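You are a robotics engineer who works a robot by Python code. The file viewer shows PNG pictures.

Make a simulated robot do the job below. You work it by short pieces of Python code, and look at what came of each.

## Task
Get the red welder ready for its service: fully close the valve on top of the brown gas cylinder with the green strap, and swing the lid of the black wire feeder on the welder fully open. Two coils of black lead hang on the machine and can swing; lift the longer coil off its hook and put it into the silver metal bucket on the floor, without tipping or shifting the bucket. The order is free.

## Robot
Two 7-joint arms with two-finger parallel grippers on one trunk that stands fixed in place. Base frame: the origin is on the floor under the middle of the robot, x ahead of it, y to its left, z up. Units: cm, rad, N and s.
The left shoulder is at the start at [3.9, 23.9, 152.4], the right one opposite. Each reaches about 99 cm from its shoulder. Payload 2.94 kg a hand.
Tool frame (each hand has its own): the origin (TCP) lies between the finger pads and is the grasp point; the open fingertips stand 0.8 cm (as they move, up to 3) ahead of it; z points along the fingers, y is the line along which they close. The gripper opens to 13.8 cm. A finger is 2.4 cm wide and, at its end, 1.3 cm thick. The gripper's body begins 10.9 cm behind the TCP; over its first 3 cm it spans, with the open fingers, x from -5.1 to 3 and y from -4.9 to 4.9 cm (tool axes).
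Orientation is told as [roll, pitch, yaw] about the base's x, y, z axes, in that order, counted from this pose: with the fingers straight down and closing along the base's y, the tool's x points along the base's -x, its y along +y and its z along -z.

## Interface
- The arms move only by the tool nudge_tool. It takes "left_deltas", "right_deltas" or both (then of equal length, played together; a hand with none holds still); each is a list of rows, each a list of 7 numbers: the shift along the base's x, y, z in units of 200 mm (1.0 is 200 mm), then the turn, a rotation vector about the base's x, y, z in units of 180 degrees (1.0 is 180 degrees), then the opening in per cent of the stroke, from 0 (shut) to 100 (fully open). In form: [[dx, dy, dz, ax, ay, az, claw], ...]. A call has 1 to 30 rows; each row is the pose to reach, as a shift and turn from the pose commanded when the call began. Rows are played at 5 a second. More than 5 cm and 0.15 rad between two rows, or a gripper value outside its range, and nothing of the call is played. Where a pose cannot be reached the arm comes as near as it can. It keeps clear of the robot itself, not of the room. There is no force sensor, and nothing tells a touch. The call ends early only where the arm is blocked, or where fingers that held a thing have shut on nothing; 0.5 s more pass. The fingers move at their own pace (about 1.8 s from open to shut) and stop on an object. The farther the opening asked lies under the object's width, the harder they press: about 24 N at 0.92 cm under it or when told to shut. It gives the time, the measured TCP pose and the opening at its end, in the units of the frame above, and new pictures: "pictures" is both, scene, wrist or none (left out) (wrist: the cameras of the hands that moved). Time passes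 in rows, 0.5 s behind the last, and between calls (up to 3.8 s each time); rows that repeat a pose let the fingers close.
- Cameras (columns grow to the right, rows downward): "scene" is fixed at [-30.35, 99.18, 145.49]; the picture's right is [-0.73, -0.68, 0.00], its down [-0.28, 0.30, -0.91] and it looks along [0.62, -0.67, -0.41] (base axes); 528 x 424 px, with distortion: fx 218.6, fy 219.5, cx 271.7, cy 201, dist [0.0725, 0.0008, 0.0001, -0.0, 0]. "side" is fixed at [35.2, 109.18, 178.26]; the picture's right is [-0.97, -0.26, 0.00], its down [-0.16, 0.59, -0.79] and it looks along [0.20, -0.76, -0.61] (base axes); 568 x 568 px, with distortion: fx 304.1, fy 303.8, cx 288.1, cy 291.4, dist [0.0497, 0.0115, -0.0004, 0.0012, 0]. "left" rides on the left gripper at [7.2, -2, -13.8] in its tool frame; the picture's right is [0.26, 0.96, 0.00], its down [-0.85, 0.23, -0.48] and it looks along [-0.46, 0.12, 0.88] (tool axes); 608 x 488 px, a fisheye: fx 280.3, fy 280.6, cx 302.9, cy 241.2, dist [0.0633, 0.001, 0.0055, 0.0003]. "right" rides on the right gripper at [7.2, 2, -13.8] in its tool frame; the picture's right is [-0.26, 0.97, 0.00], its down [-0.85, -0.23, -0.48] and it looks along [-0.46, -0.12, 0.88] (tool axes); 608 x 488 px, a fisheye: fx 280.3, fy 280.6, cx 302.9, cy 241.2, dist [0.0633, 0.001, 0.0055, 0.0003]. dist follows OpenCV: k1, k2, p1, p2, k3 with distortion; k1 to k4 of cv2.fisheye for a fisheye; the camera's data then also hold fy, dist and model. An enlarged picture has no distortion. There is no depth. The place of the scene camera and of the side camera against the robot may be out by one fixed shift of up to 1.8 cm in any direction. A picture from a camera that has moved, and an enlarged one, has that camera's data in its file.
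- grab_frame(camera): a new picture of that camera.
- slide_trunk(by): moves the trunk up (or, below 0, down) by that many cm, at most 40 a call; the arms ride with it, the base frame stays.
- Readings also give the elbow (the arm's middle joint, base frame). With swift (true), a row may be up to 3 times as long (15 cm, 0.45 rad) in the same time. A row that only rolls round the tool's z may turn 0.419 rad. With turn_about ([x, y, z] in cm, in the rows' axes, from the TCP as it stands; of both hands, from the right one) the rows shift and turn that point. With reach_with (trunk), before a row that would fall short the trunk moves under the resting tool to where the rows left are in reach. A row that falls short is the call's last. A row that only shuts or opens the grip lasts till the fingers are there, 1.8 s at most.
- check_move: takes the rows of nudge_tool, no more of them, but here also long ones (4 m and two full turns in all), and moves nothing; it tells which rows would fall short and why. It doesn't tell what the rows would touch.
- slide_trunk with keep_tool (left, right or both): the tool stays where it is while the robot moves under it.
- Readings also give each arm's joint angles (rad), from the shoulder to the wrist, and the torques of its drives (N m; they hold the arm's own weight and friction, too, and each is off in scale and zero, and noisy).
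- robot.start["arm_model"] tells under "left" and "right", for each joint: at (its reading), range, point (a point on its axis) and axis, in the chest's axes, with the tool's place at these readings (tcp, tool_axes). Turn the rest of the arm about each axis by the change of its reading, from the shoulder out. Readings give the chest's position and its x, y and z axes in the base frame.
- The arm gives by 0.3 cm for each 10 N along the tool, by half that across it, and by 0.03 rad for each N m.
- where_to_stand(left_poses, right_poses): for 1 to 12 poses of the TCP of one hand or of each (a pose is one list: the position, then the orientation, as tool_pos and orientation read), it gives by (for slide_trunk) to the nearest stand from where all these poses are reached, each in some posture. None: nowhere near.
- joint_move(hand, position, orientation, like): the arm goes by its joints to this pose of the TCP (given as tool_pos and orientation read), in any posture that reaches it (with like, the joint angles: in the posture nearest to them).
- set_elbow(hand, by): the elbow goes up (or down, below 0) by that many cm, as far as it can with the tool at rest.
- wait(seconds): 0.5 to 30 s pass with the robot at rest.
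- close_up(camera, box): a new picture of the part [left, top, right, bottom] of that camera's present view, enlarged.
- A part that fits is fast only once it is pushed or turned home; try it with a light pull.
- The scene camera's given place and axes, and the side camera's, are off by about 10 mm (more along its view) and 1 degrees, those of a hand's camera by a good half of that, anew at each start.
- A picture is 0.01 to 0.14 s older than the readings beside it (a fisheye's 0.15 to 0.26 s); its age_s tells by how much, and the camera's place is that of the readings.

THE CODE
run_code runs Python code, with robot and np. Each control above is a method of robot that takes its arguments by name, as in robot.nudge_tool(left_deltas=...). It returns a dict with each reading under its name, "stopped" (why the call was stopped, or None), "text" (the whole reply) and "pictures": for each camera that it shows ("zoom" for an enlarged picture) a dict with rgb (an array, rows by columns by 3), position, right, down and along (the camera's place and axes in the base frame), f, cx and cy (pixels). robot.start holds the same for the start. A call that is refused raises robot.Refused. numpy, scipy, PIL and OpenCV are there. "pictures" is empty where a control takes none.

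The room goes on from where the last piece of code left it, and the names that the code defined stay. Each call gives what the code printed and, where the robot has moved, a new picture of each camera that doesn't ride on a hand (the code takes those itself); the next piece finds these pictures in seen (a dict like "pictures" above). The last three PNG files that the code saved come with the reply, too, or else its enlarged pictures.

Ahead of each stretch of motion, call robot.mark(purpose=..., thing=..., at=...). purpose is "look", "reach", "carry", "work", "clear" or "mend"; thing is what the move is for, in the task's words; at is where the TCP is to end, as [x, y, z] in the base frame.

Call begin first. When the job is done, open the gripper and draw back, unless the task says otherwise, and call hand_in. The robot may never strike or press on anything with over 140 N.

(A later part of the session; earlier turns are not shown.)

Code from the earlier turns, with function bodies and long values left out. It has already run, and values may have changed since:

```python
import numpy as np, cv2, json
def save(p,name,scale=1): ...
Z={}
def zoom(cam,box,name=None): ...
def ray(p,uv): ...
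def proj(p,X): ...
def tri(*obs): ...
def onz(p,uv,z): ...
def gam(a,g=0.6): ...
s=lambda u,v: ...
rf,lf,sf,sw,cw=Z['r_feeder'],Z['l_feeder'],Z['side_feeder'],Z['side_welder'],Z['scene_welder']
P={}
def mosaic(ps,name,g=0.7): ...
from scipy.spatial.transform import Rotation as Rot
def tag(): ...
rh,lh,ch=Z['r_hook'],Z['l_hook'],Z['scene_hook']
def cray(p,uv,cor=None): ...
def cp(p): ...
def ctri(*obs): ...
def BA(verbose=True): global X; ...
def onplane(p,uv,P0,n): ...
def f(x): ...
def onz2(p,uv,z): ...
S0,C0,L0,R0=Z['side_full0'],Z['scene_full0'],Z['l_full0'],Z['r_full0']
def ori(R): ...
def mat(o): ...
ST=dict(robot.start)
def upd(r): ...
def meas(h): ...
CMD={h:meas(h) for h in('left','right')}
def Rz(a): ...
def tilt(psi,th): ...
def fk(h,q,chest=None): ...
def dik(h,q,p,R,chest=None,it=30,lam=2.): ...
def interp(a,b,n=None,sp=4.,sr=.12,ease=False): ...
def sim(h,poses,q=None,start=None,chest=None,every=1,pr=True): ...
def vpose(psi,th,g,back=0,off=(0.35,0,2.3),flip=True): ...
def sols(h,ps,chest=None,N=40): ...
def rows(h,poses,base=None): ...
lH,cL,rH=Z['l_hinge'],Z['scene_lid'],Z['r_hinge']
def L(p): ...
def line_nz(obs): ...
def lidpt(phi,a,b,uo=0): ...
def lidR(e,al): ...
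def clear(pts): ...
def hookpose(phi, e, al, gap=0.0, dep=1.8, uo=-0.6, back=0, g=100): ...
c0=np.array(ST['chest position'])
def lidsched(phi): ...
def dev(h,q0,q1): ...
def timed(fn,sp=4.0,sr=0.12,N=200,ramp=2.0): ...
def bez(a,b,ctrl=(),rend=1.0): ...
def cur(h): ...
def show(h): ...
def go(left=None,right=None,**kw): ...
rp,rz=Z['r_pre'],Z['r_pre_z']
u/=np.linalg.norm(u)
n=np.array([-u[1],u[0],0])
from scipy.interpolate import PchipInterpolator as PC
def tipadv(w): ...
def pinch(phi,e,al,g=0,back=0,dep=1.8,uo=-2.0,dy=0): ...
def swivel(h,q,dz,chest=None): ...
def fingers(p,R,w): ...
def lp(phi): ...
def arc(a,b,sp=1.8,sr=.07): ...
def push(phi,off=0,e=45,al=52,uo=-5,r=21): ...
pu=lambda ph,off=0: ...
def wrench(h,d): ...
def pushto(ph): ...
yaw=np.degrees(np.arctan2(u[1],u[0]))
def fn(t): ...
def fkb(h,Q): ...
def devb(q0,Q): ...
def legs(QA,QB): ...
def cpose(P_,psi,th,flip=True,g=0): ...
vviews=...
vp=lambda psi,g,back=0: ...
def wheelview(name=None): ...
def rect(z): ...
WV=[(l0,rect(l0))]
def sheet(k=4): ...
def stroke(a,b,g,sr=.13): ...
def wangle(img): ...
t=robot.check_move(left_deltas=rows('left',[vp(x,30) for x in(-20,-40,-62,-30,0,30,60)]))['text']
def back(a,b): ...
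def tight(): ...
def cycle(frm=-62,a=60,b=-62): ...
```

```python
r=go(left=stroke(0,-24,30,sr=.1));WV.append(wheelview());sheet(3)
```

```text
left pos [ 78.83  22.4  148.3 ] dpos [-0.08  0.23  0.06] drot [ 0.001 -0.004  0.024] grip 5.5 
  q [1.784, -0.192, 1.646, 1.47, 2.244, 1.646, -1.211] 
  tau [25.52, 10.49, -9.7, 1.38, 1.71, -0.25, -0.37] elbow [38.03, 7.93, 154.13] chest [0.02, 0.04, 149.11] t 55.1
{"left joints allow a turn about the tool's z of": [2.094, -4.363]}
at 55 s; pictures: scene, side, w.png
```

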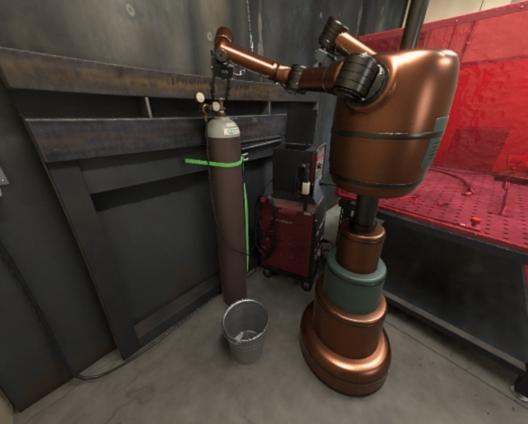

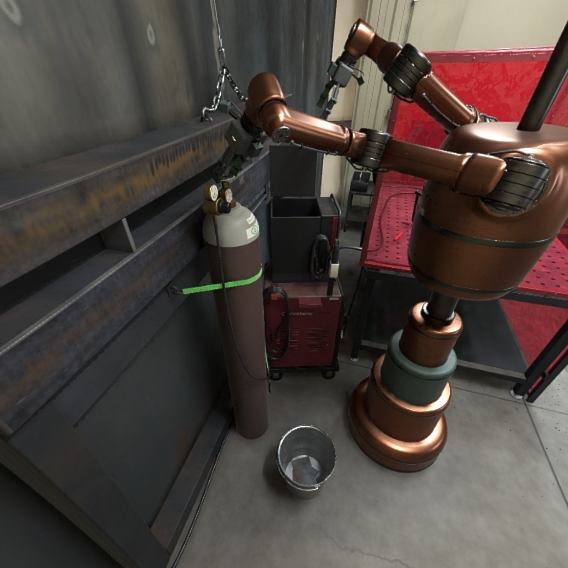

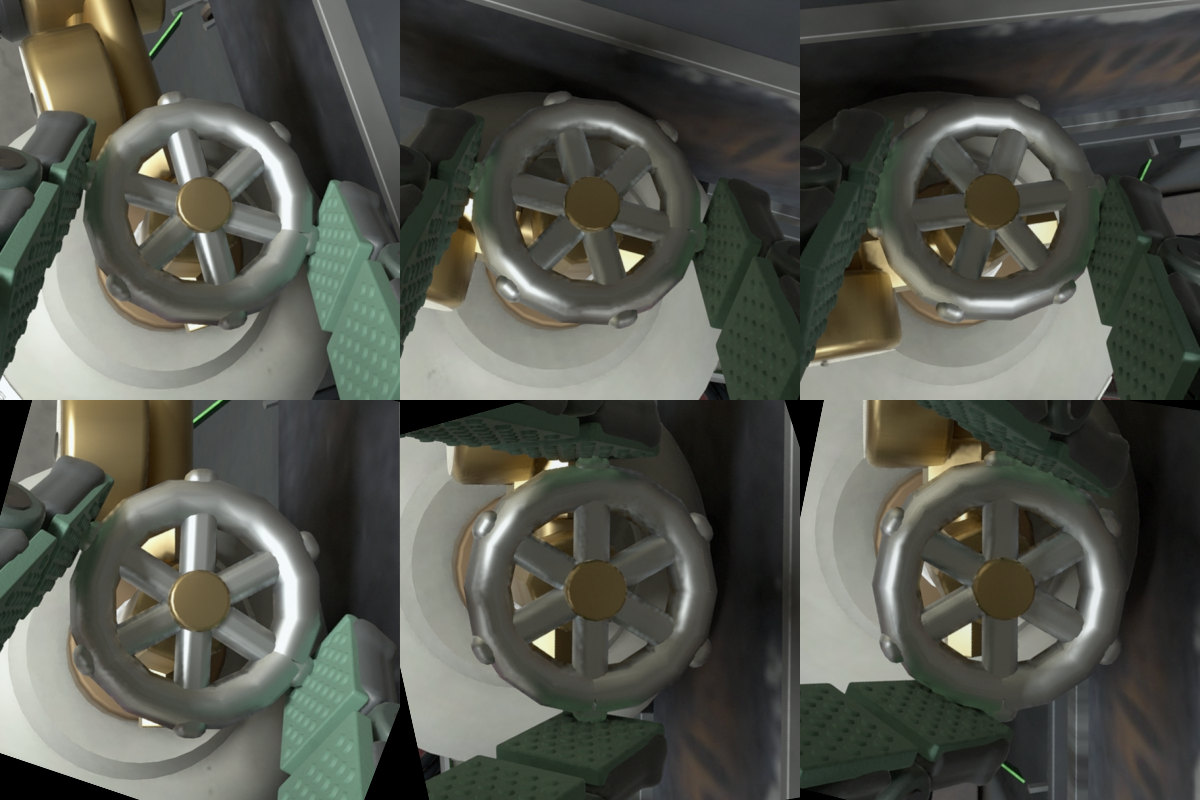

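```python
Cw=np.array([79.96,21.72,146.22])
r=go(left=stroke(-24,-42,30,sr=.08));WV.append(wheelview());sheet(3);vviews('v3')
```

```text
left pos [ 78.86  22.71 147.99] dpos [-0.24  0.22 -0.07] drot [-0.004 -0.002  0.025] grip 5.94 
  q [1.763, -0.044, 1.679, 1.283, 2.292, 1.787, -1.44] 
  tau [25.05, 7.35, -8.28, 0.3, 1.31, 0.78, -0.56] elbow [40.0, 12.93, 154.96] chest [0.07, 0.0, 149.01] t 56.7
{"left joints allow a turn about the tool's z of": [1.745, -4.538]}
at 57 s; pictures: scene, side, w.png, b.png
```

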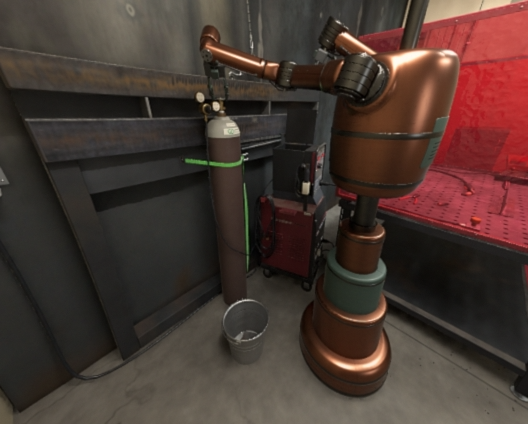

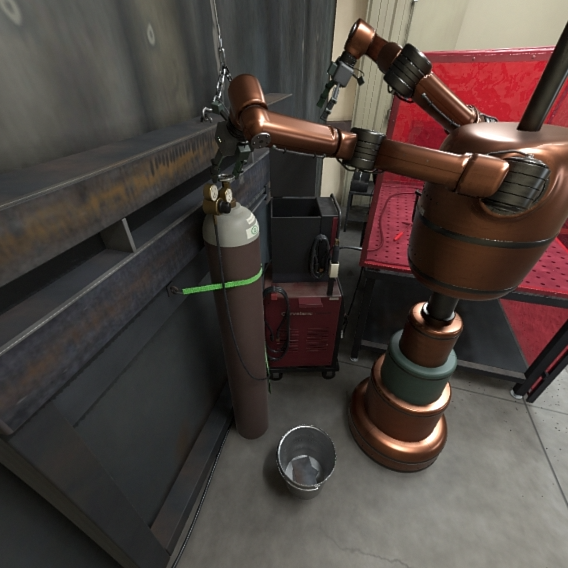

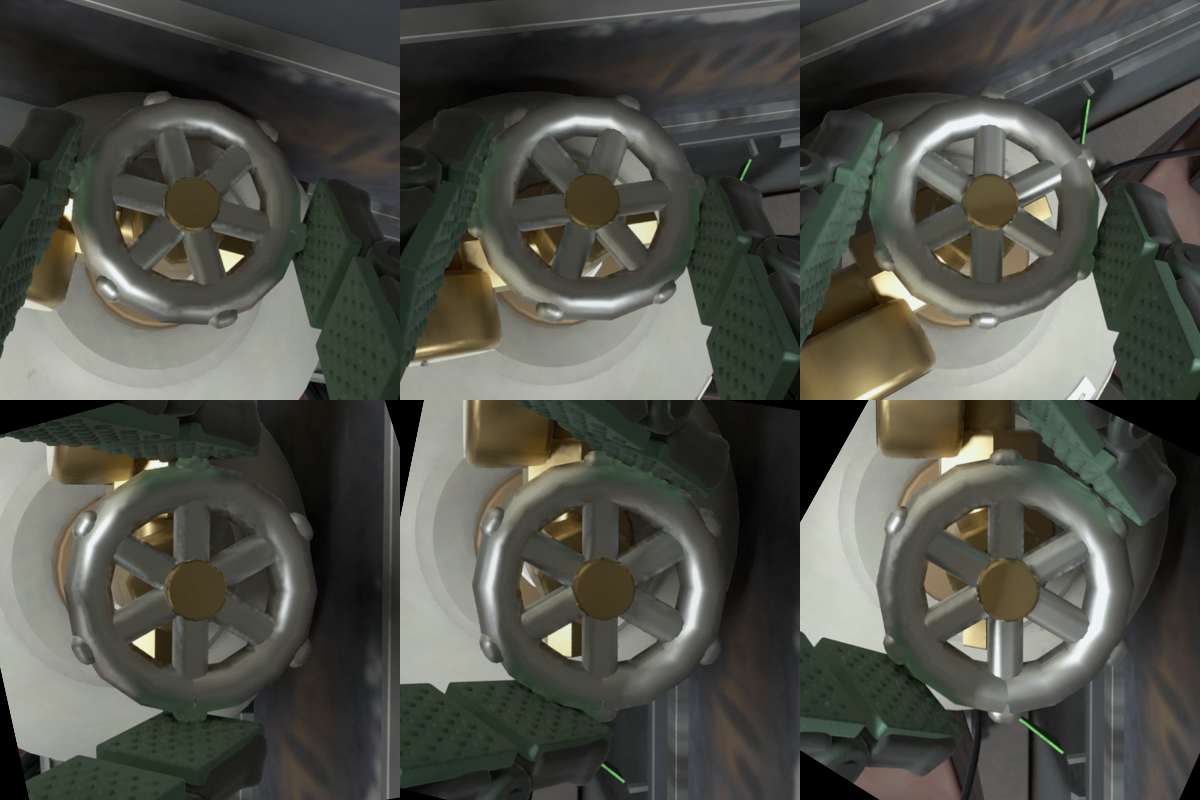

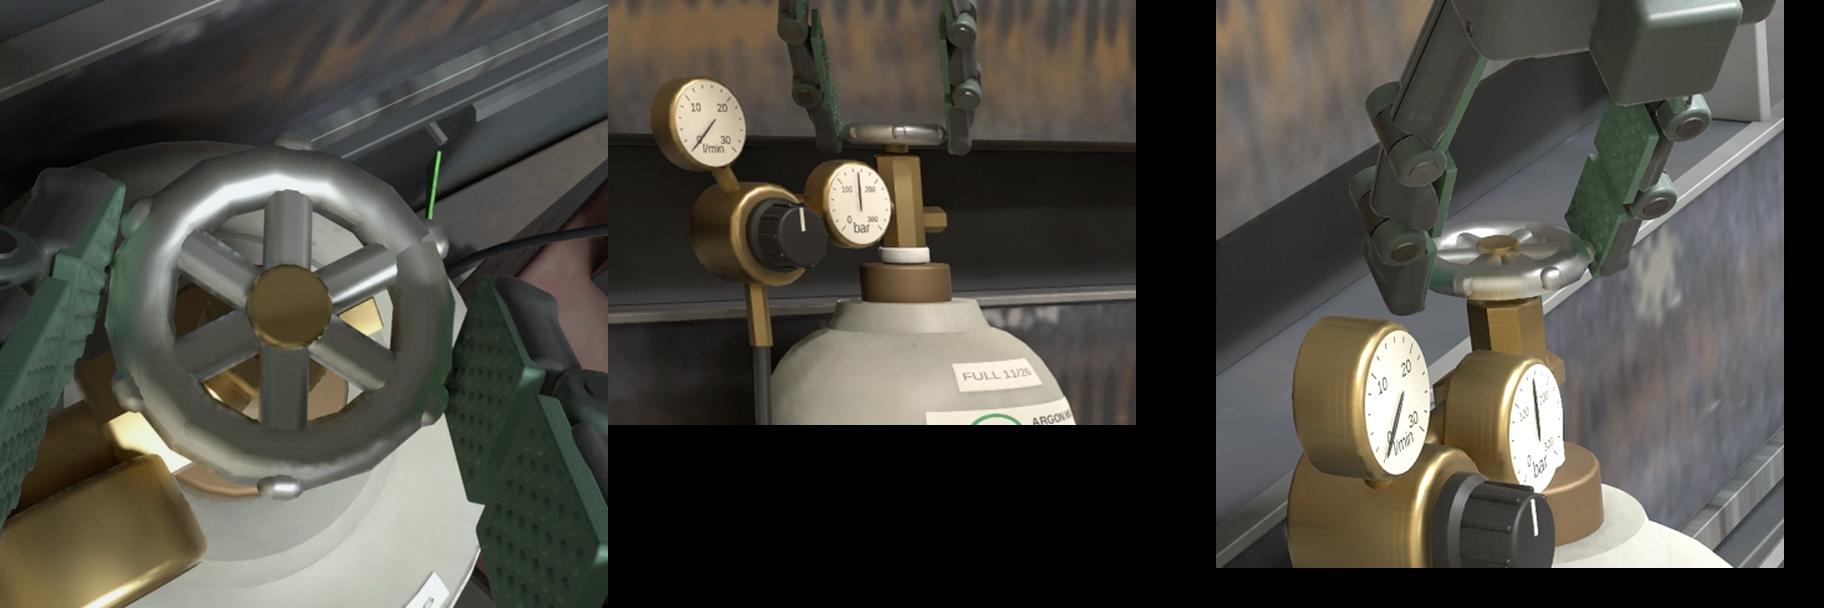

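```python
rph=Z['r_pre_h']
P['tie'].append((rph,s(498,658)));P['lip1'].append((rph,s(631,599)));P['lip2'].append((rph,s(629,683)));P['tray'].append((rph,s(366,271)))
BA(False)
for k in['tie','lip1','lip2','tray']: print(k,ctri(*P[k]),L(X[k]))
print('strand edges',[L(onz(cp(rph),s(*uv),82.3)) for uv in[(420,560),(579,560),(423,480),(578,480)]])
Tn=X['tie']
print('outer strand',[ (L(onplane(ch,s(*uv),Tn+1.55*n,n))-L(Tn)).round(1) for uv in[(372,54),(400,60),(425,85),(445,130),(457,200),(460,300),(457,500),(435,565),(390,590),(340,550),(303,470),(296,250),(305,110),(335,60)]])
print('outer strand L',[ (L(onplane(lh,s(*uv),Tn+1.55*n,n))-L(Tn)).round(1) for uv in[(338,640),(315,585),(318,520),(355,455),(430,400),(560,358),(690,315),(760,345),(803,420),(803,520),(760,590),(480,740),(410,738),(370,705)]])
print('arm',L(ctri((rh,s(406,696)),(lh,s(210,612)))[0]),L(ctri((rh,s(357,724)),(lh,s(170,612)))[0]))
Gc=Tn-3.8*u-[0,0,1.5]
dz=-17
def up_(ps,dz): return [(p-[0,0,dz],R,g) for p,R,g in ps]
coil=[cpose(Gc+[0,0,8],yaw,28),cpose(Gc,yaw,28),cpose(Gc+[0,0,3]+8*n-2*u,yaw,28),cpose([54,8,89],35,28),cpose([47,25,90],50,28),cpose([44,41,90],70,28),cpose([44,41,60],70,28)]
for mid in([cpose([62,22,150],0,38),cpose([58,16,125],25,35),cpose([64,-2,112],yaw,30)],[cpose([63,24,150],15,38),cpose([58,24,125],40,35),cpose([64,-2,112],yaw,30)],[cpose([64,16,150],25,38),cpose([63,5,130],30,35),cpose([66,-4,112],yaw,30)]):
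    ps=[vp(-38,60,4.5)]+mid+up_(coil,dz)
    o=sim('left',ps,pr=False);print([float(round(x[1],1)) for x in o],[float(round(x[0][2],2)) for x in o]);print(robot.check_move(left_deltas=rows('left',ps))['text'])
```

```text
scene [-0.69  0.29 -1.23] [ 0.24  0.55 -0.5 ]
side [-0.91  1.15  0.47] [-0.31  0.15 -0.8 ]
left [ 0.1   0.14 -0.09] [-0.46 -0.28  0.08]
right [ 0.03  0.21 -0.25] [0.17 0.2  0.27]
cost 25.75281848423862
tie (array([74.17, -6.81, 82.99]), [0.06, 0.17, 0.1, 0.23, 0.09]) [ 10.95  40.6  -31.9 ]
lip1 (array([71.71, -3.98, 81.93]), [0.1, 0.06, 0.19, 0.16]) [  9.5   43.99 -33.04]
lip2 (array([74.56, -3.16, 81.84]), [0.05, 0.01, 0.05, 0.11]) [ 12.45  43.93 -33.09]
tray (array([ 63.  , -14.84,  73.56]), [0.13, 0.06, 0.09, 0.03, 0.03]) [ -2.13  36.4  -41.36]
strand edges [array([  7.39,  38.51, -32.62]), array([  7.9 ,  42.64, -32.62]), array([  4.62,  38.68, -32.62]), array([  5.29,  42.6 , -32.62])]
outer strand [array([ 0.2,  1.5, -0.2]), array([-2.3,  1.5, -0.3]), array([-4.5,  1.5, -2. ]), array([-6.3,  1.5, -5.6]), array([ -7.5,   1.6, -11.7]), array([ -7.9,   1.5, -21. ]), array([ -7.9,   1.6, -41.1]), array([ -5.9,   1.5, -48.7]), array([ -1.4,   1.5, -53. ]), array([  3.7,   1.6, -50.2]), array([  7.4,   1.5, -42.5]), array([  7.6,   1.6, -19.9]), array([ 6.5,  1.5, -6.4]), array([ 3.6,  1.6, -1.4])]
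outer strand L [array([ 0.1,  1.5, -0.4]), array([-2.3,  1.5, -0.2]), array([-4.6,  1.6, -1.9]), array([-6.5,  1.5, -5.9]), array([ -7.6,   1.5, -12.6]), array([ -7.5,   1.5, -24.7]), array([ -7.5,   1.5, -39.8]), array([ -4.7,   1.5, -47.6]), array([  0.3,   1.5, -50.9]), array([  5.6,   1.6, -47.3]), array([  7.9,   1.5, -39.1]), array([ 6.8,  1.6, -7.6]), array([ 5.1,  1.5, -2.7]), array([ 3. ,  1.6, -0.9])]
arm [  9.67  36.55 -33.24] [  9.58  34.91 -33.15]
[0.0, 4.2, 0.0, 0.0, 0.0, 0.0, 0.0, 0.0, 0.0, 0.0, 0.0] [1.64, 1.14, 0.13, -0.05, 0.11, 0.15, 0.01, -0.14, 0.05, 0.4, 0.44]
left hand would fall short: row 3, 4, 5, 6, 7, 8, 9, 10, 11 (row 3: the arm would meet the other arm; short by 25.9 cm and 0.436 rad; another posture of the arm reaches the last pose; with reach_with the robot looks for a place from which the rows are in reach)
[0.0, 1.8, 0.0, 0.0, 0.0, 0.0, 0.0, 0.0, 0.0, 0.0, 0.0] [1.64, 0.87, 0.28, -0.05, 0.11, 0.15, 0.01, -0.14, 0.05, 0.4, 0.44]
left hand would fall short: row 3, 4, 5, 6, 7, 8, 9, 10, 11 (row 3: the arm would meet the robot's body; short by 18.0 cm and 0.314 rad; another posture of the arm reaches the last pose; with reach_with the robot looks for a place from which the rows are in reach)
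[0.0, 3.6, 1.3, 0.0, 0.0, 0.0, 0.0, 0.0, 0.0, 0.0, 0.0] [1.64, 0.56, 0.04, -0.02, 0.11, 0.15, 0.01, -0.14, 0.05, 0.4, 0.44]
left hand would fall short: row 2, 3, 4, 5, 6, 7, 8, 9, 10, 11 (row 2: joint 2, 6 at its end (1 is at the shoulder); short by 2.1 cm and 0.122 rad; another posture of the arm reaches the last pose; with reach_with the robot looks for a place from which the rows are in reach)
at 57 s; pictures: scene, side
```

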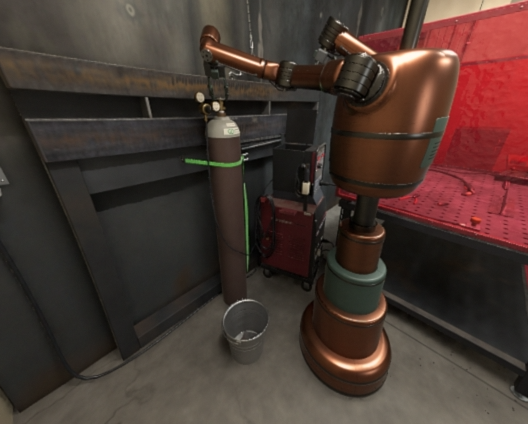

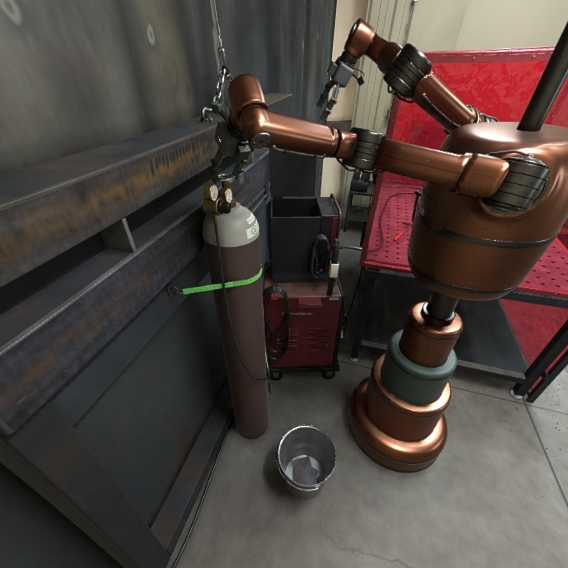

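```python
def tang(p,uv):
    o,d=ray(cp(p),uv);t=-(o[:2]@d[:2])/(d[:2]@d[:2]);q=o+t*d;return q.round(1),round(float(np.linalg.norm(q[:2])),1)
for uv in[(408,255),(414,215),(430,165)]:print('side',tang(S0,uv))
for uv in[(330,165),(332,130),(338,95),(460,60),(447,120),(428,175)]:print('scene',tang(C0,uv))
for uv in[s(560,383),s(400,325),s(712,200)]:print('l',tang(lf,uv))
def coilpath(dz,th=28,y1=45,y2=70,y3=90):
    return up_([cpose(Gc+[0,0,8],yaw,th),cpose(Gc,yaw,th),cpose(Gc+[0,0,3]+8*n-2*u,yaw,th),cpose([58,8,87],y1,th),cpose([54,25,87],y2,th),cpose([44,41,87],y3,th),cpose([44,41,56],y3,th)],dz)
mids={'a':[cpose([70,20,153],0,45),cpose([70,10,150],30,50),cpose([69,0,132],30,45),cpose([68,-5,114],yaw,32)],
'b':[cpose([68,26,153],0,50),cpose([66,26,146],35,60),cpose([64,10,128],35,50),cpose([68,-5,114],yaw,32)],
'c':[cpose([66,26,150],15,45),cpose([63,24,138],45,50),cpose([63,10,120],45,40),cpose([68,-5,112],yaw,32)],
'd':[cpose([64,24,150],15,38),cpose([63,20,130],40,30),cpose([64,6,118],35,28),cpose([68,-5,112],yaw,28)]}
for k,mid in mids.items():
    ps=[vp(-38,60,4.5)]+mid+coilpath(-15)
    o=sim('left',ps,pr=False);print(k,[float(round(x[1],1)) for x in o],[float(round(x[0][2],2)) for x in o]);print(robot.check_move(left_deltas=rows('left',ps))['text'])
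print([x[2][3].round().tolist() for x in o])
```

```text
side (array([ 17.3,  -2.9, 114.8]), 17.6)
side (array([ 19.4,  -2.9, 131.1]), 19.6)
side (array([ 19.1,  -2.9, 148.1]), 19.3)
scene (array([ 16.7,   8.6, 119.3]), 18.8)
scene (array([ 17.6,   9.3, 134.6]), 19.9)
scene (array([ 17.2,   9. , 147.9]), 19.4)
scene (array([-16.4,  -2.3, 156.4]), 16.5)
scene (array([-18.6,  -2.2, 139.3]), 18.7)
scene (array([-18.6,  -2.2, 119.7]), 18.7)
l (array([ 13.3,  -5.1, 100.7]), 14.2)
l (array([ 17.7,  -5.2, 117.6]), 18.5)
l (array([-7.1,  7.1, 92.6]), 10.0)
a [0.0, 0.0, 0.0, 0.0, 0.0, 0.0, 0.0, 0.0, 0.0, 0.0, 0.0, 0.0] [1.64, 0.99, 0.33, -0.0, -0.0, 0.12, 0.18, 0.01, -0.03, 0.18, 0.42, 0.54]
every row is in reach
b [0.0, 0.0, 0.0, 0.0, 0.0, 0.0, 0.0, 0.0, 0.0, 0.0, 0.0, 0.0] [1.64, 1.13, 0.38, -0.08, -0.0, 0.12, 0.18, 0.01, -0.03, 0.19, 0.42, 0.54]
left hand would fall short: row 3 (row 3: the arm would meet the robot's body; short by 2.9 cm and 0.244 rad; another posture of the arm reaches the last pose; with reach_with the robot looks for a place from which the rows are in reach)
c [0.0, 0.0, 0.0, 0.0, 0.0, 0.0, 0.0, 0.0, 0.0, 0.0, 0.0, 0.0] [1.64, 0.85, 0.25, -0.02, -0.01, 0.12, 0.18, 0.01, -0.02, 0.19, 0.42, 0.54]
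left hand would fall short: row 3 (row 3: the arm would meet the robot's body; short by 7.8 cm and 0.332 rad; another posture of the arm reaches the last pose; with reach_with the robot looks for a place from which the rows are in reach)
d [0.0, 1.0, 0.6, 0.0, 0.0, 0.0, 0.0, 0.0, 0.0, 0.0, 0.0, 0.0] [1.64, 0.87, 0.4, 0.1, 0.05, 0.12, 0.18, 0.02, -0.02, 0.19, 0.42, 0.54]
left hand would fall short: row 3, 4, 5, 6, 7, 8, 9, 10, 11, 12 (row 3: the arm would meet the robot's body; short by 9.1 cm and 0.209 rad; another posture of the arm reaches the last pose; with reach_with the robot looks for a place from which the rows are in reach)
[[40.0, 13.0, 157.0], [35.0, 5.0, 142.0], [29.0, 8.0, 127.0], [25.0, 9.0, 123.0], [27.0, 8.0, 125.0], [29.0, 8.0, 128.0], [30.0, 8.0, 129.0], [22.0, 11.0, 120.0], [16.0, 10.0, 117.0], [16.0, 14.0, 115.0], [12.0, 19.0, 113.0], [14.0, 23.0, 113.0]]
at 57 s; pictures: scene, side
```

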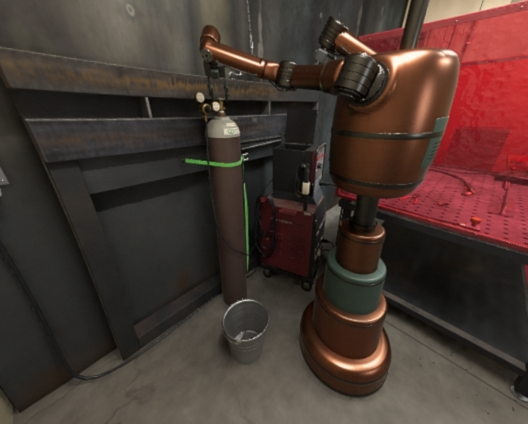

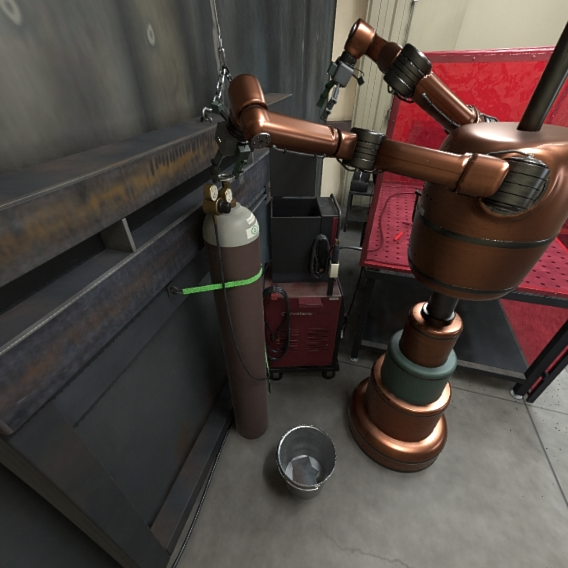

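```python
p,R,pts,ax=fk('left',ST['left_joint angles'])
ims=[]
for cam,box in(('side',[205,55,345,195]),('scene',[180,10,300,106])):
    z=zoom(cam,box);z['cam']=cam;im=z['rgb'].copy()
    for k in range(-8,9,2):
        q=proj(cp(z),pts[5]+ax[5]*k);cv2.circle(im,tuple(int(v) for v in q),3,(0,255,0) if k>0 else (0,100,255) if k<0 else(255,255,255),-1)
    for q in proj(cp(z),pts[3:]): cv2.circle(im,tuple(int(v) for v in q),4,(255,255,0),1)
    ims.append({'rgb':im})
mosaic(ims,'a.png',.9)
print(pts[5],ax[5])
print('hook tip',ctri((rh,s(155,212)),(rp,s(558,45)),(cL,(234,216))),'plug',ctri((sf,(395,240)),(rf,s(640,207)),(lf,s(423,688)),(cL,(275,215))))
for th in(20,24,28):
    ps=[vp(-38,60,4.5)]+mids['a']+coilpath(-16,th)
    o=sim('left',ps,pr=False);q=o[6][0];p,R,pts,ax=fk('left',q,c0+[0,0,-16]);print(th,q.round(2),pts[3:].round(1).tolist(),ax[5].round(2),robot.check_move(left_deltas=rows('left',ps))['text'])
```

```text
[ 66.22535641  33.44729004 167.73754146] [-0.48894247  0.59132056 -0.64130746]
hook tip (array([ 53.69, -21.18, 107.54]), [0.08, 0.07, 0.06]) plug (array([ 46.61, -18.59, 109.56]), [0.37, 0.17, 0.49, 0.06])
20 [ 1.17 -0.3   0.54  0.29  2.44  1.08  0.79] [[34.6, 8.5, 119.3], [43.4, 3.5, 113.9], [61.8, -10.8, 106.9], [63.6, -10.3, 101.7]] [0.42 0.88 0.24] every row is in reach
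24 [ 1.02 -0.32  0.25  0.53  2.59  1.15  0.79] [[31.8, 8.3, 114.9], [41.3, 3.4, 110.7], [60.2, -11.4, 106.2], [62.3, -10.7, 101.1]] [0.4  0.87 0.29] every row is in reach
28 [ 0.93 -0.34  0.16  0.64  2.57  1.16  0.81] [[30.0, 8.1, 112.7], [39.7, 3.1, 109.0], [58.6, -11.9, 105.3], [61.0, -11.1, 100.5]] [0.4  0.85 0.34] every row is in reach
at 57 s; pictures: scene, side, a.png
```

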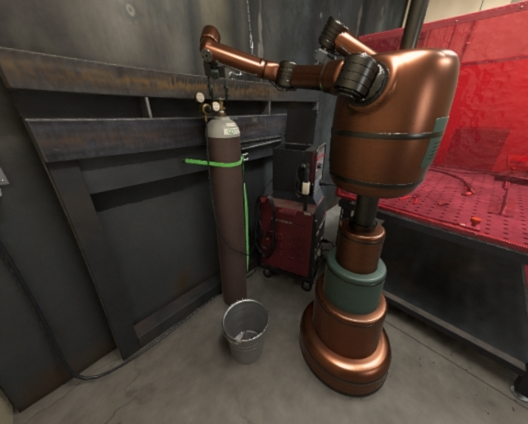

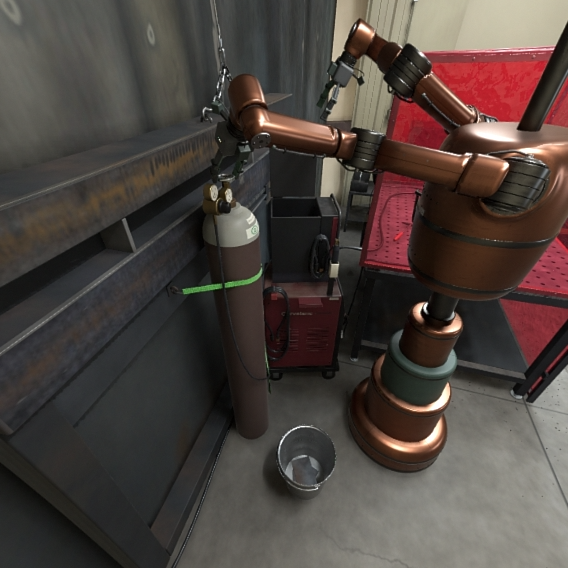

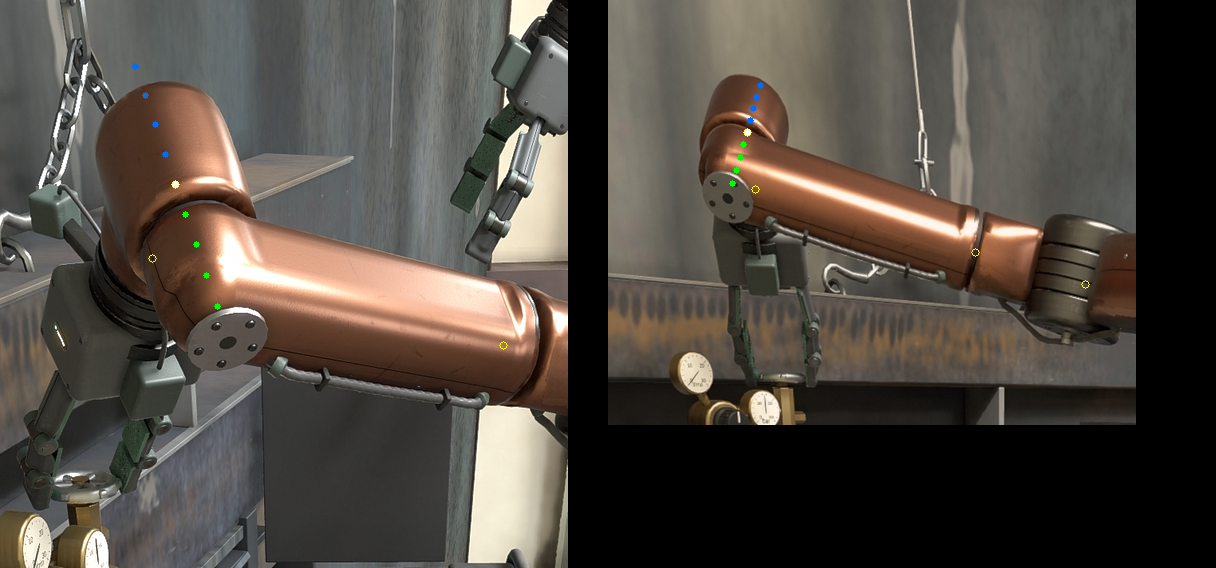

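```python
def curve_tri(pa,la,pb,lb):
    lb=np.array(lb,float);dense=np.concatenate([np.linspace(a,b,30) for a,b in zip(lb,lb[1:])]);out=[]
    for uv in la:
        best=min((ctri((pa,uv),(pb,tuple(q))) for q in dense),key=lambda x:x[1][0]);out.append(best)
    return out
for x,e in curve_tri(ch,[s(*q) for q in[(150,560),(215,585),(248,585),(272,530),(298,488),(318,445)]],rh,[s(*q) for q in[(972,120),(860,147),(770,182),(720,212),(610,290),(480,412),(380,510),(250,640)]]): print('hose',x,L(x),e)
from scipy.spatial.transform import RotationSpline
from scipy.interpolate import CubicSpline
def spl(ws,sp=4.,sr=.13):
    d=[max(np.linalg.norm(b[0]-a[0])/sp,Rot.from_matrix(b[1]@a[1].T).magnitude()/sr)**.75 for a,b in zip(ws,ws[1:])];t=np.concatenate([[0],np.cumsum(d)]);t/=t[-1]
    cs=PC(t,np.array([w[0] for w in ws]));rs=RotationSpline(t,Rot.from_matrix(np.array([w[1] for w in ws])))
    return lambda x:(cs(x),rs(x).as_matrix(),float(np.interp(x,t,[w[2] for w in ws])))
TC=25;DZ=-18;G_=54
Gc=Tn-4.2*u-[0,0,1.75]
a=(*CMD['left'],G_)
out=[a]+timed(spl([a,vp(-39,G_,4.0),cpose([71,21,153],-5,45,g=G_),cpose([70,10,149],28,50,g=G_),cpose([69,0,133],30,45,g=G_),cpose(Gc+[-2.2,1.2,12-DZ],yaw,30,g=G_)]),sp=4.2,sr=.14)
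print(len(out));o=sim('left',out,every=4)
t=robot.check_move(left_deltas=rows('left',out))['text'];print(t)
t2=robot.check_move(left_deltas=rows('left',out[::2]+coilpath(DZ,TC)))['text'];print(t2)
```

```text
hose [70.18 21.39 48.74] [ 15.9   68.65 -66.18] [1.39, 1.39]
hose [69.81 16.9  44.72] [ 14.16  64.49 -70.2 ] [0.0, 0.0]
hose [73.95  9.85 38.53] [ 15.92  56.51 -76.39] [0.0, 0.0]
hose [73.6   7.27 42.99] [ 14.79  54.16 -71.93] [0.0, 0.0]
hose [75.72  2.55 43.94] [ 15.35  49.02 -70.98] [0.27, 0.27]
hose [74.21  1.58 48.63] [ 13.62  48.56 -66.29] [0.33, 0.33]
23
0 [ 1.76 -0.03  1.68  1.25  2.29  1.79 -1.45] err 0.0 elb [ 40.  14. 155.] wr [ 67.  34. 168.]
4 [ 1.84 -0.24  1.59  1.69  2.22  1.82 -1.3 ] err 0.0 elb [ 37.   6. 155.] wr [ 57.  30. 172.]
8 [ 1.39 -0.37  0.81  1.88  2.35  1.85 -0.52] err 0.0 elb [ 35.   5. 141.] wr [ 51.  16. 171.]
12 [ 1.15 -0.37  0.19  1.67  2.19  1.89  0.3 ] err 0.0 elb [ 32.   5. 135.] wr [ 52.  -4. 163.]
16 [ 0.94 -0.37 -0.01  1.53  2.37  1.84  0.57] err 0.0 elb [ 29.   7. 129.] wr [ 53. -10. 150.]
20 [ 0.8  -0.37 -0.02  1.32  2.57  1.64  0.63] err 0.0 elb [ 27.   8. 126.] wr [ 55. -11. 138.]
22 [ 0.78 -0.37 -0.01  1.24  2.61  1.58  0.63] err 0.0 elb [ 27.   8. 125.] wr [ 55. -11. 134.]
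every row is in reach
every row is in reach
at 57 s; pictures: scene, side
```

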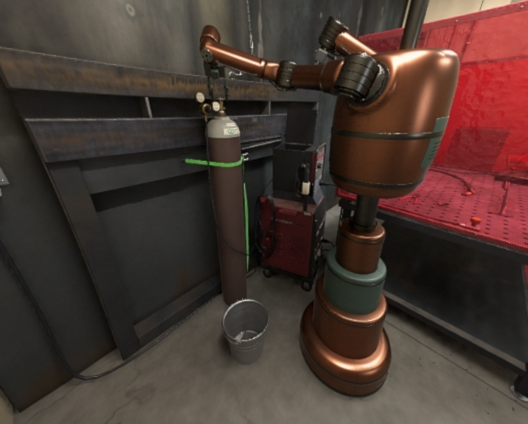

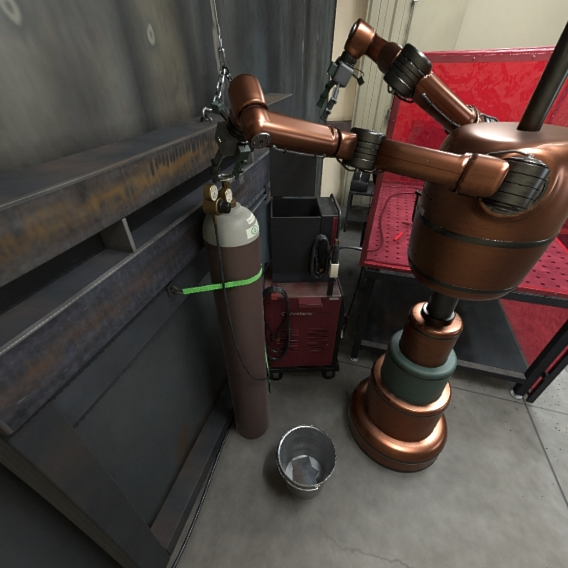

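```python
robot.mark(purpose='clear',thing='valve on top of the brown gas cylinder',at=out[0][0].tolist())
r=go(left=out[:1])
robot.mark(purpose='reach',thing='longer coil of black lead',at=cpose(Gc,yaw,TC)[0].tolist())
r=go(left=out[1:],pictures='wrist');Z['l_over']=r['pictures']['left'];tag();save(gam(Z['l_over']['rgb']),'a.png',1.6)
p,R,pts,ax=fk('left',ST['left_joint angles']);print(pts[3:].round(1),ax[5].round(2))
print(robot.check_move(left_deltas=rows('left',coilpath(DZ,TC)))['text'])
```

```text
left pos [ 79.1   22.69 147.8 ] dpos [-0.    0.2  -0.26] drot [0.001 0.002 0.   ] grip 7.44 
  q [1.759, -0.031, 1.679, 1.258, 2.29, 1.792, -1.45] 
  tau [26.95, 10.77, -8.56, 0.88, 1.75, -0.26, 0.1] elbow [39.99, 13.13, 155.0] chest [0.09, 0.0, 149.01] t 58.2
{"left joints allow a turn about the tool's z of": [1.745, -4.538]}
left pos [ 67.38  -7.14 112.06] dpos [-0.03 -0.06 -0.16] drot [0.005 0.    0.004] grip 7.44 
  q [0.806, -0.3, -0.106, 1.215, 2.71, 1.602, 0.709] 
  tau [21.62, -5.15, -0.49, 10.61, 0.57, -0.7, 0.03] elbow [28.01, 9.9, 125.17] chest [0.08, -0.02, 149.06] t 63.3
{"left joints allow a turn about the tool's z of": [3.665, 0.0]}
[[ 28.    9.8 125.3]
 [ 38.    4.4 126.9]
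 [ 55.2 -11.3 134.3]
 [ 57.8 -10.4 129.5]] [0.29 0.9  0.33]
every row is in reach
at 63 s; pictures: scene, side, a.png
```

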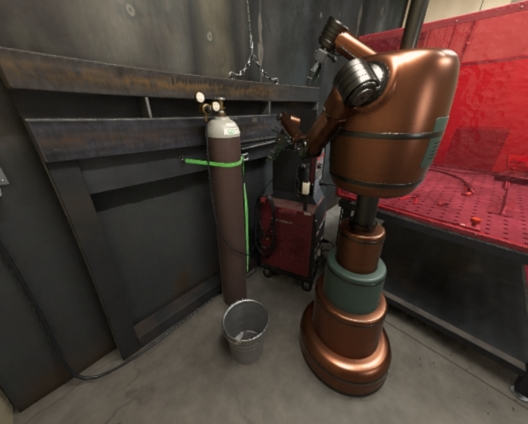

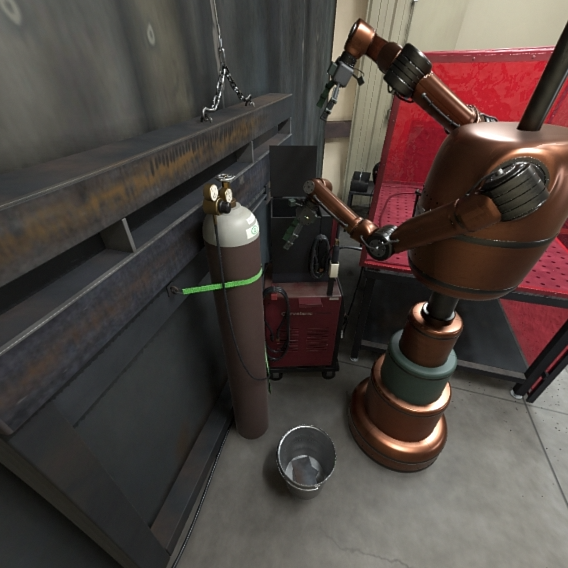

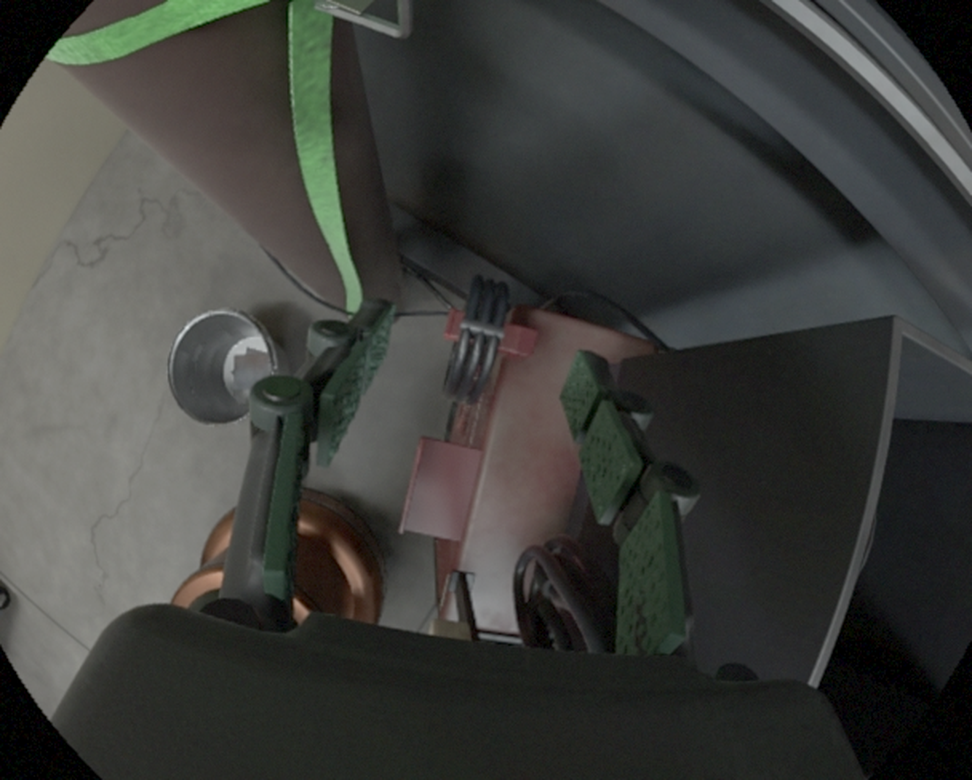

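```python
before=np.array(ST['chest position'])
r=upd(robot.slide_trunk(by=-18));print(r['text'])
for h in('left','right'): CMD[h]=(CMD[h][0]+[0,0,-18],CMD[h][1]);show(h)
f=robot.grab_frame(camera='left')['pictures']['left'];f['cam']='left';Z['l_c0full']=f;c=proj(cp(f),Tn)
Z['l_c0']=zoom('left',[int(c[0]-100),int(c[1]-90),int(c[0]+100),int(c[1]+110)]);Z['scene_c0']=zoom('scene',[235,150,335,230]);Z['side_c0']=zoom('side',[250,210,350,310]);tag()
mosaic([Z['l_c0'],Z['scene_c0'],Z['side_c0']],'b.png',.6)
print([proj(cp(Z['l_c0']),X[k]).round() for k in('tie','lip1','lip2','tray')])
```

```text
time_s: 66.1
left_tool_pos: [67.35, -7.07, 94.24]
left_orientation: [-0.005, 0.527, -2.826]
left_grip_width: 7.44
left_joint angles: [0.805, -0.297, -0.122, 1.262, 2.71, 1.627, 0.705]
left_joint torques: [21.03, -5.95, -0.34, 10.97, 0.24, -0.65, 0.01]
left_elbow: [28.31, 9.85, 106.66]
right_tool_pos: [61.9, -38.05, 139.09]
right_orientation: [-0.193, -0.449, 0.396]
right_grip_width: 13.81
right_joint angles: [2.063, -0.089, 1.59, 1.826, 1.644, 1.792, 1.503]
right_joint torques: [14.53, 7.71, -8.97, -2.24, 1.33, -0.45, 0.16]
right_elbow: [36.92, -8.28, 145.94]
trunk travel left (down, up): [-48.2, 25.2]
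chest position: [0.92, -0.07, 131.11]
chest axes: [[0.9997, 0.0, -0.0241], [0.0, 1.0, 0.0002], [0.0241, -0.0002, 0.9997]]
left pos [67.35 -7.07 94.24] dpos [-0.06  0.01  0.02] drot [ 0.005 -0.002  0.004] grip 7.44 
  q [0.805, -0.297, -0.122, 1.262, 2.71, 1.627, 0.705] 
  tau [21.03, -5.95, -0.34, 10.97, 0.24, -0.65, 0.01] elbow [28.31, 9.85, 106.66] chest [0.92, -0.07, 131.11] t 66.1
right pos [ 61.9  -38.05 139.09] dpos [-0.1  -0.05  0.09] drot [ 0.002 -0.002 -0.002] grip 13.81 
  q [2.063, -0.089, 1.59, 1.826, 1.644, 1.792, 1.503] 
  tau [14.53, 7.71, -8.97, -2.24, 1.33, -0.45, 0.16] elbow [36.92, -8.28, 145.94] chest [0.92, -0.07, 131.11] t 66.1
[array([294., 303.]), array([192., 324.]), array([212., 248.]), array([278., 627.])]
at 66 s; pictures: scene, side, b.png
```

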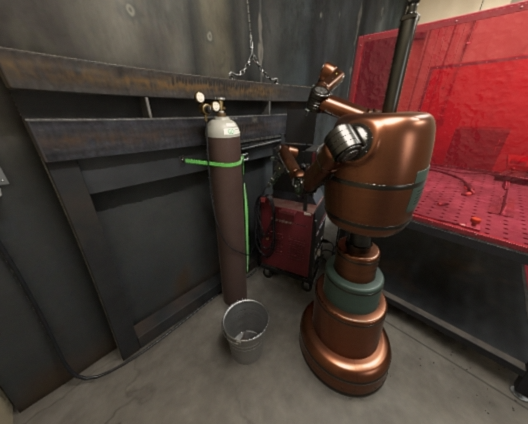

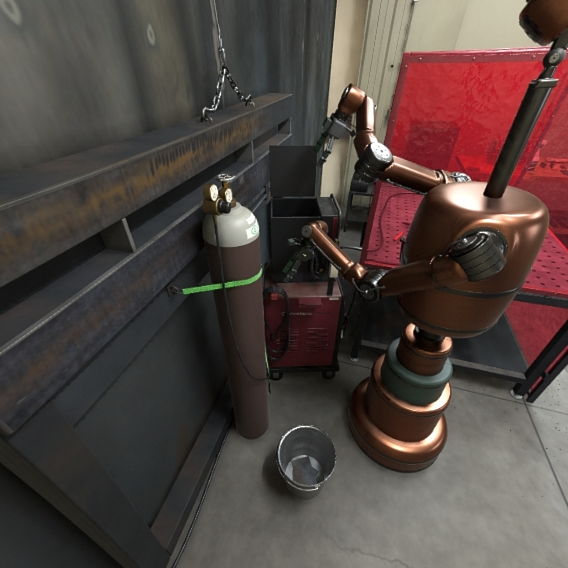

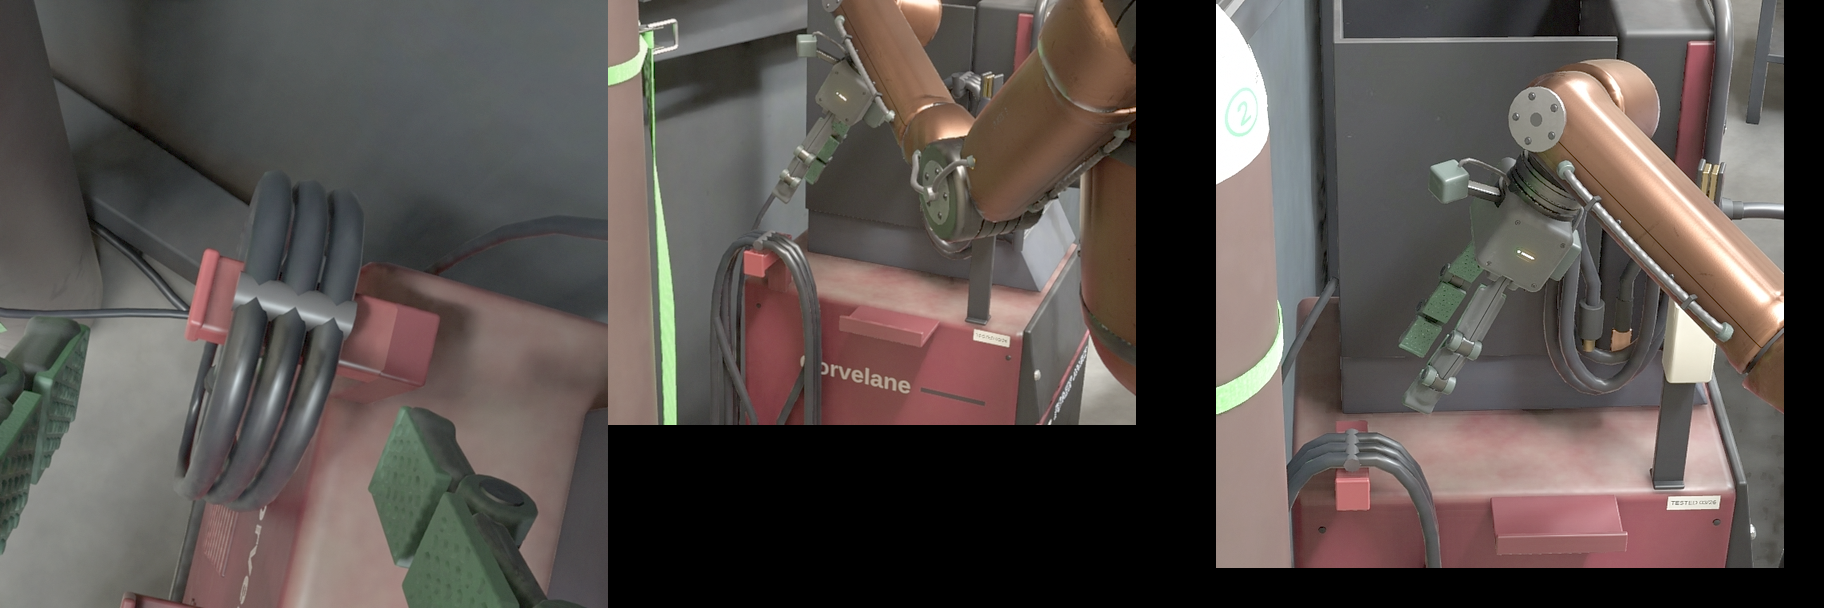

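```python
lc=Z['l_c0']
for x,e in curve_tri(ch,[s(*q) for q in[(215,585),(248,585),(272,530),(298,488),(318,445)]],lc,[(-60,308),(0,313),(90,314),(186,312),(300,297),(430,270)]): print('hose',x,L(x),e)
print(ctri(*P['tie'],(lc,(295,305))),ctri((lc,(193,326)),(Z['scene_c0'],(153,255)),(rph,s(631,599))))
print('edges',[L(onz(cp(lc),uv,81.4)) for uv in[(212,385),(327,405)]],'Gc',L(Gc),proj(cp(lc),Gc))
g=cpose(Gc+[0,0,.1],yaw,TC,g=50)
ps=timed(bez(cur('left'),g,[g[0]-g[1][:,2]*3+[0,0,2]]),sp=2.8)
t=robot.check_move(left_deltas=rows('left',ps+coilpath(0,TC)[2:]))['text'];print(t)
q=sim('left',ps,pr=False)[-1][0];p,R,pts,ax=fk('left',q);print(pts[5],ax[5])
if t.startswith('every'):
    r=go(left=ps)
    def cviews(name,sb=[235,165,335,245],db=[250,225,350,325]):
        Z['l_'+name]=zoom('left',[205,140,405,340]);Z['scene_'+name]=zoom('scene',sb);Z['side_'+name]=zoom('side',db);tag()
        mosaic([Z['l_'+name],Z['scene_'+name],Z['side_'+name]],'b.png',.6)
    cviews('c1')
```

```text
hose [69.32 16.68 44.71] [ 13.62  64.43 -70.21] [0.51, 0.51]
hose [109.32 -20.81   2.28] [  40.1    16.43 -112.64] [0.0, 0.0]
hose [80.7   0.91 35.98] [ 19.58  45.92 -78.94] [0.0, 0.0]
hose [80.26 -1.12 39.89] [ 18.54  44.13 -75.03] [0.65, 0.65]
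hose [78.83 -1.74 44.98] [ 16.99  43.98 -69.94] [1.1, 1.1]
(array([74.16, -6.83, 82.98]), [0.08, 0.17, 0.09, 0.24, 0.08, 0.1]) (array([71.78, -4.04, 81.93]), [0.16, 0.28, 0.13])
edges [array([  7.52,  42.71, -33.52]), array([  7.87,  38.2 , -33.52])] Gc [  6.75  40.6  -33.65] [260.20761814 418.34787585]
every row is in reach
[ 59.35543381 -11.602417   105.65832968] [0.40475396 0.86253827 0.30364776]
left pos [69.43 -8.1  82.22] dpos [-0.26  0.15 -0.15] drot [ 0.001 -0.002  0.005] grip 7.04 
  q [0.916, -0.298, 0.023, 0.766, 2.719, 1.293, 0.801] 
  tau [22.66, -2.42, -0.85, 10.04, 0.7, -0.55, -0.04] elbow [30.74, 9.4, 109.2] chest [0.96, -0.07, 131.13] t 68.0
{"left joints allow a turn about the tool's z of": [3.84, -0.524]}
at 68 s; pictures: scene, side, b.png
```

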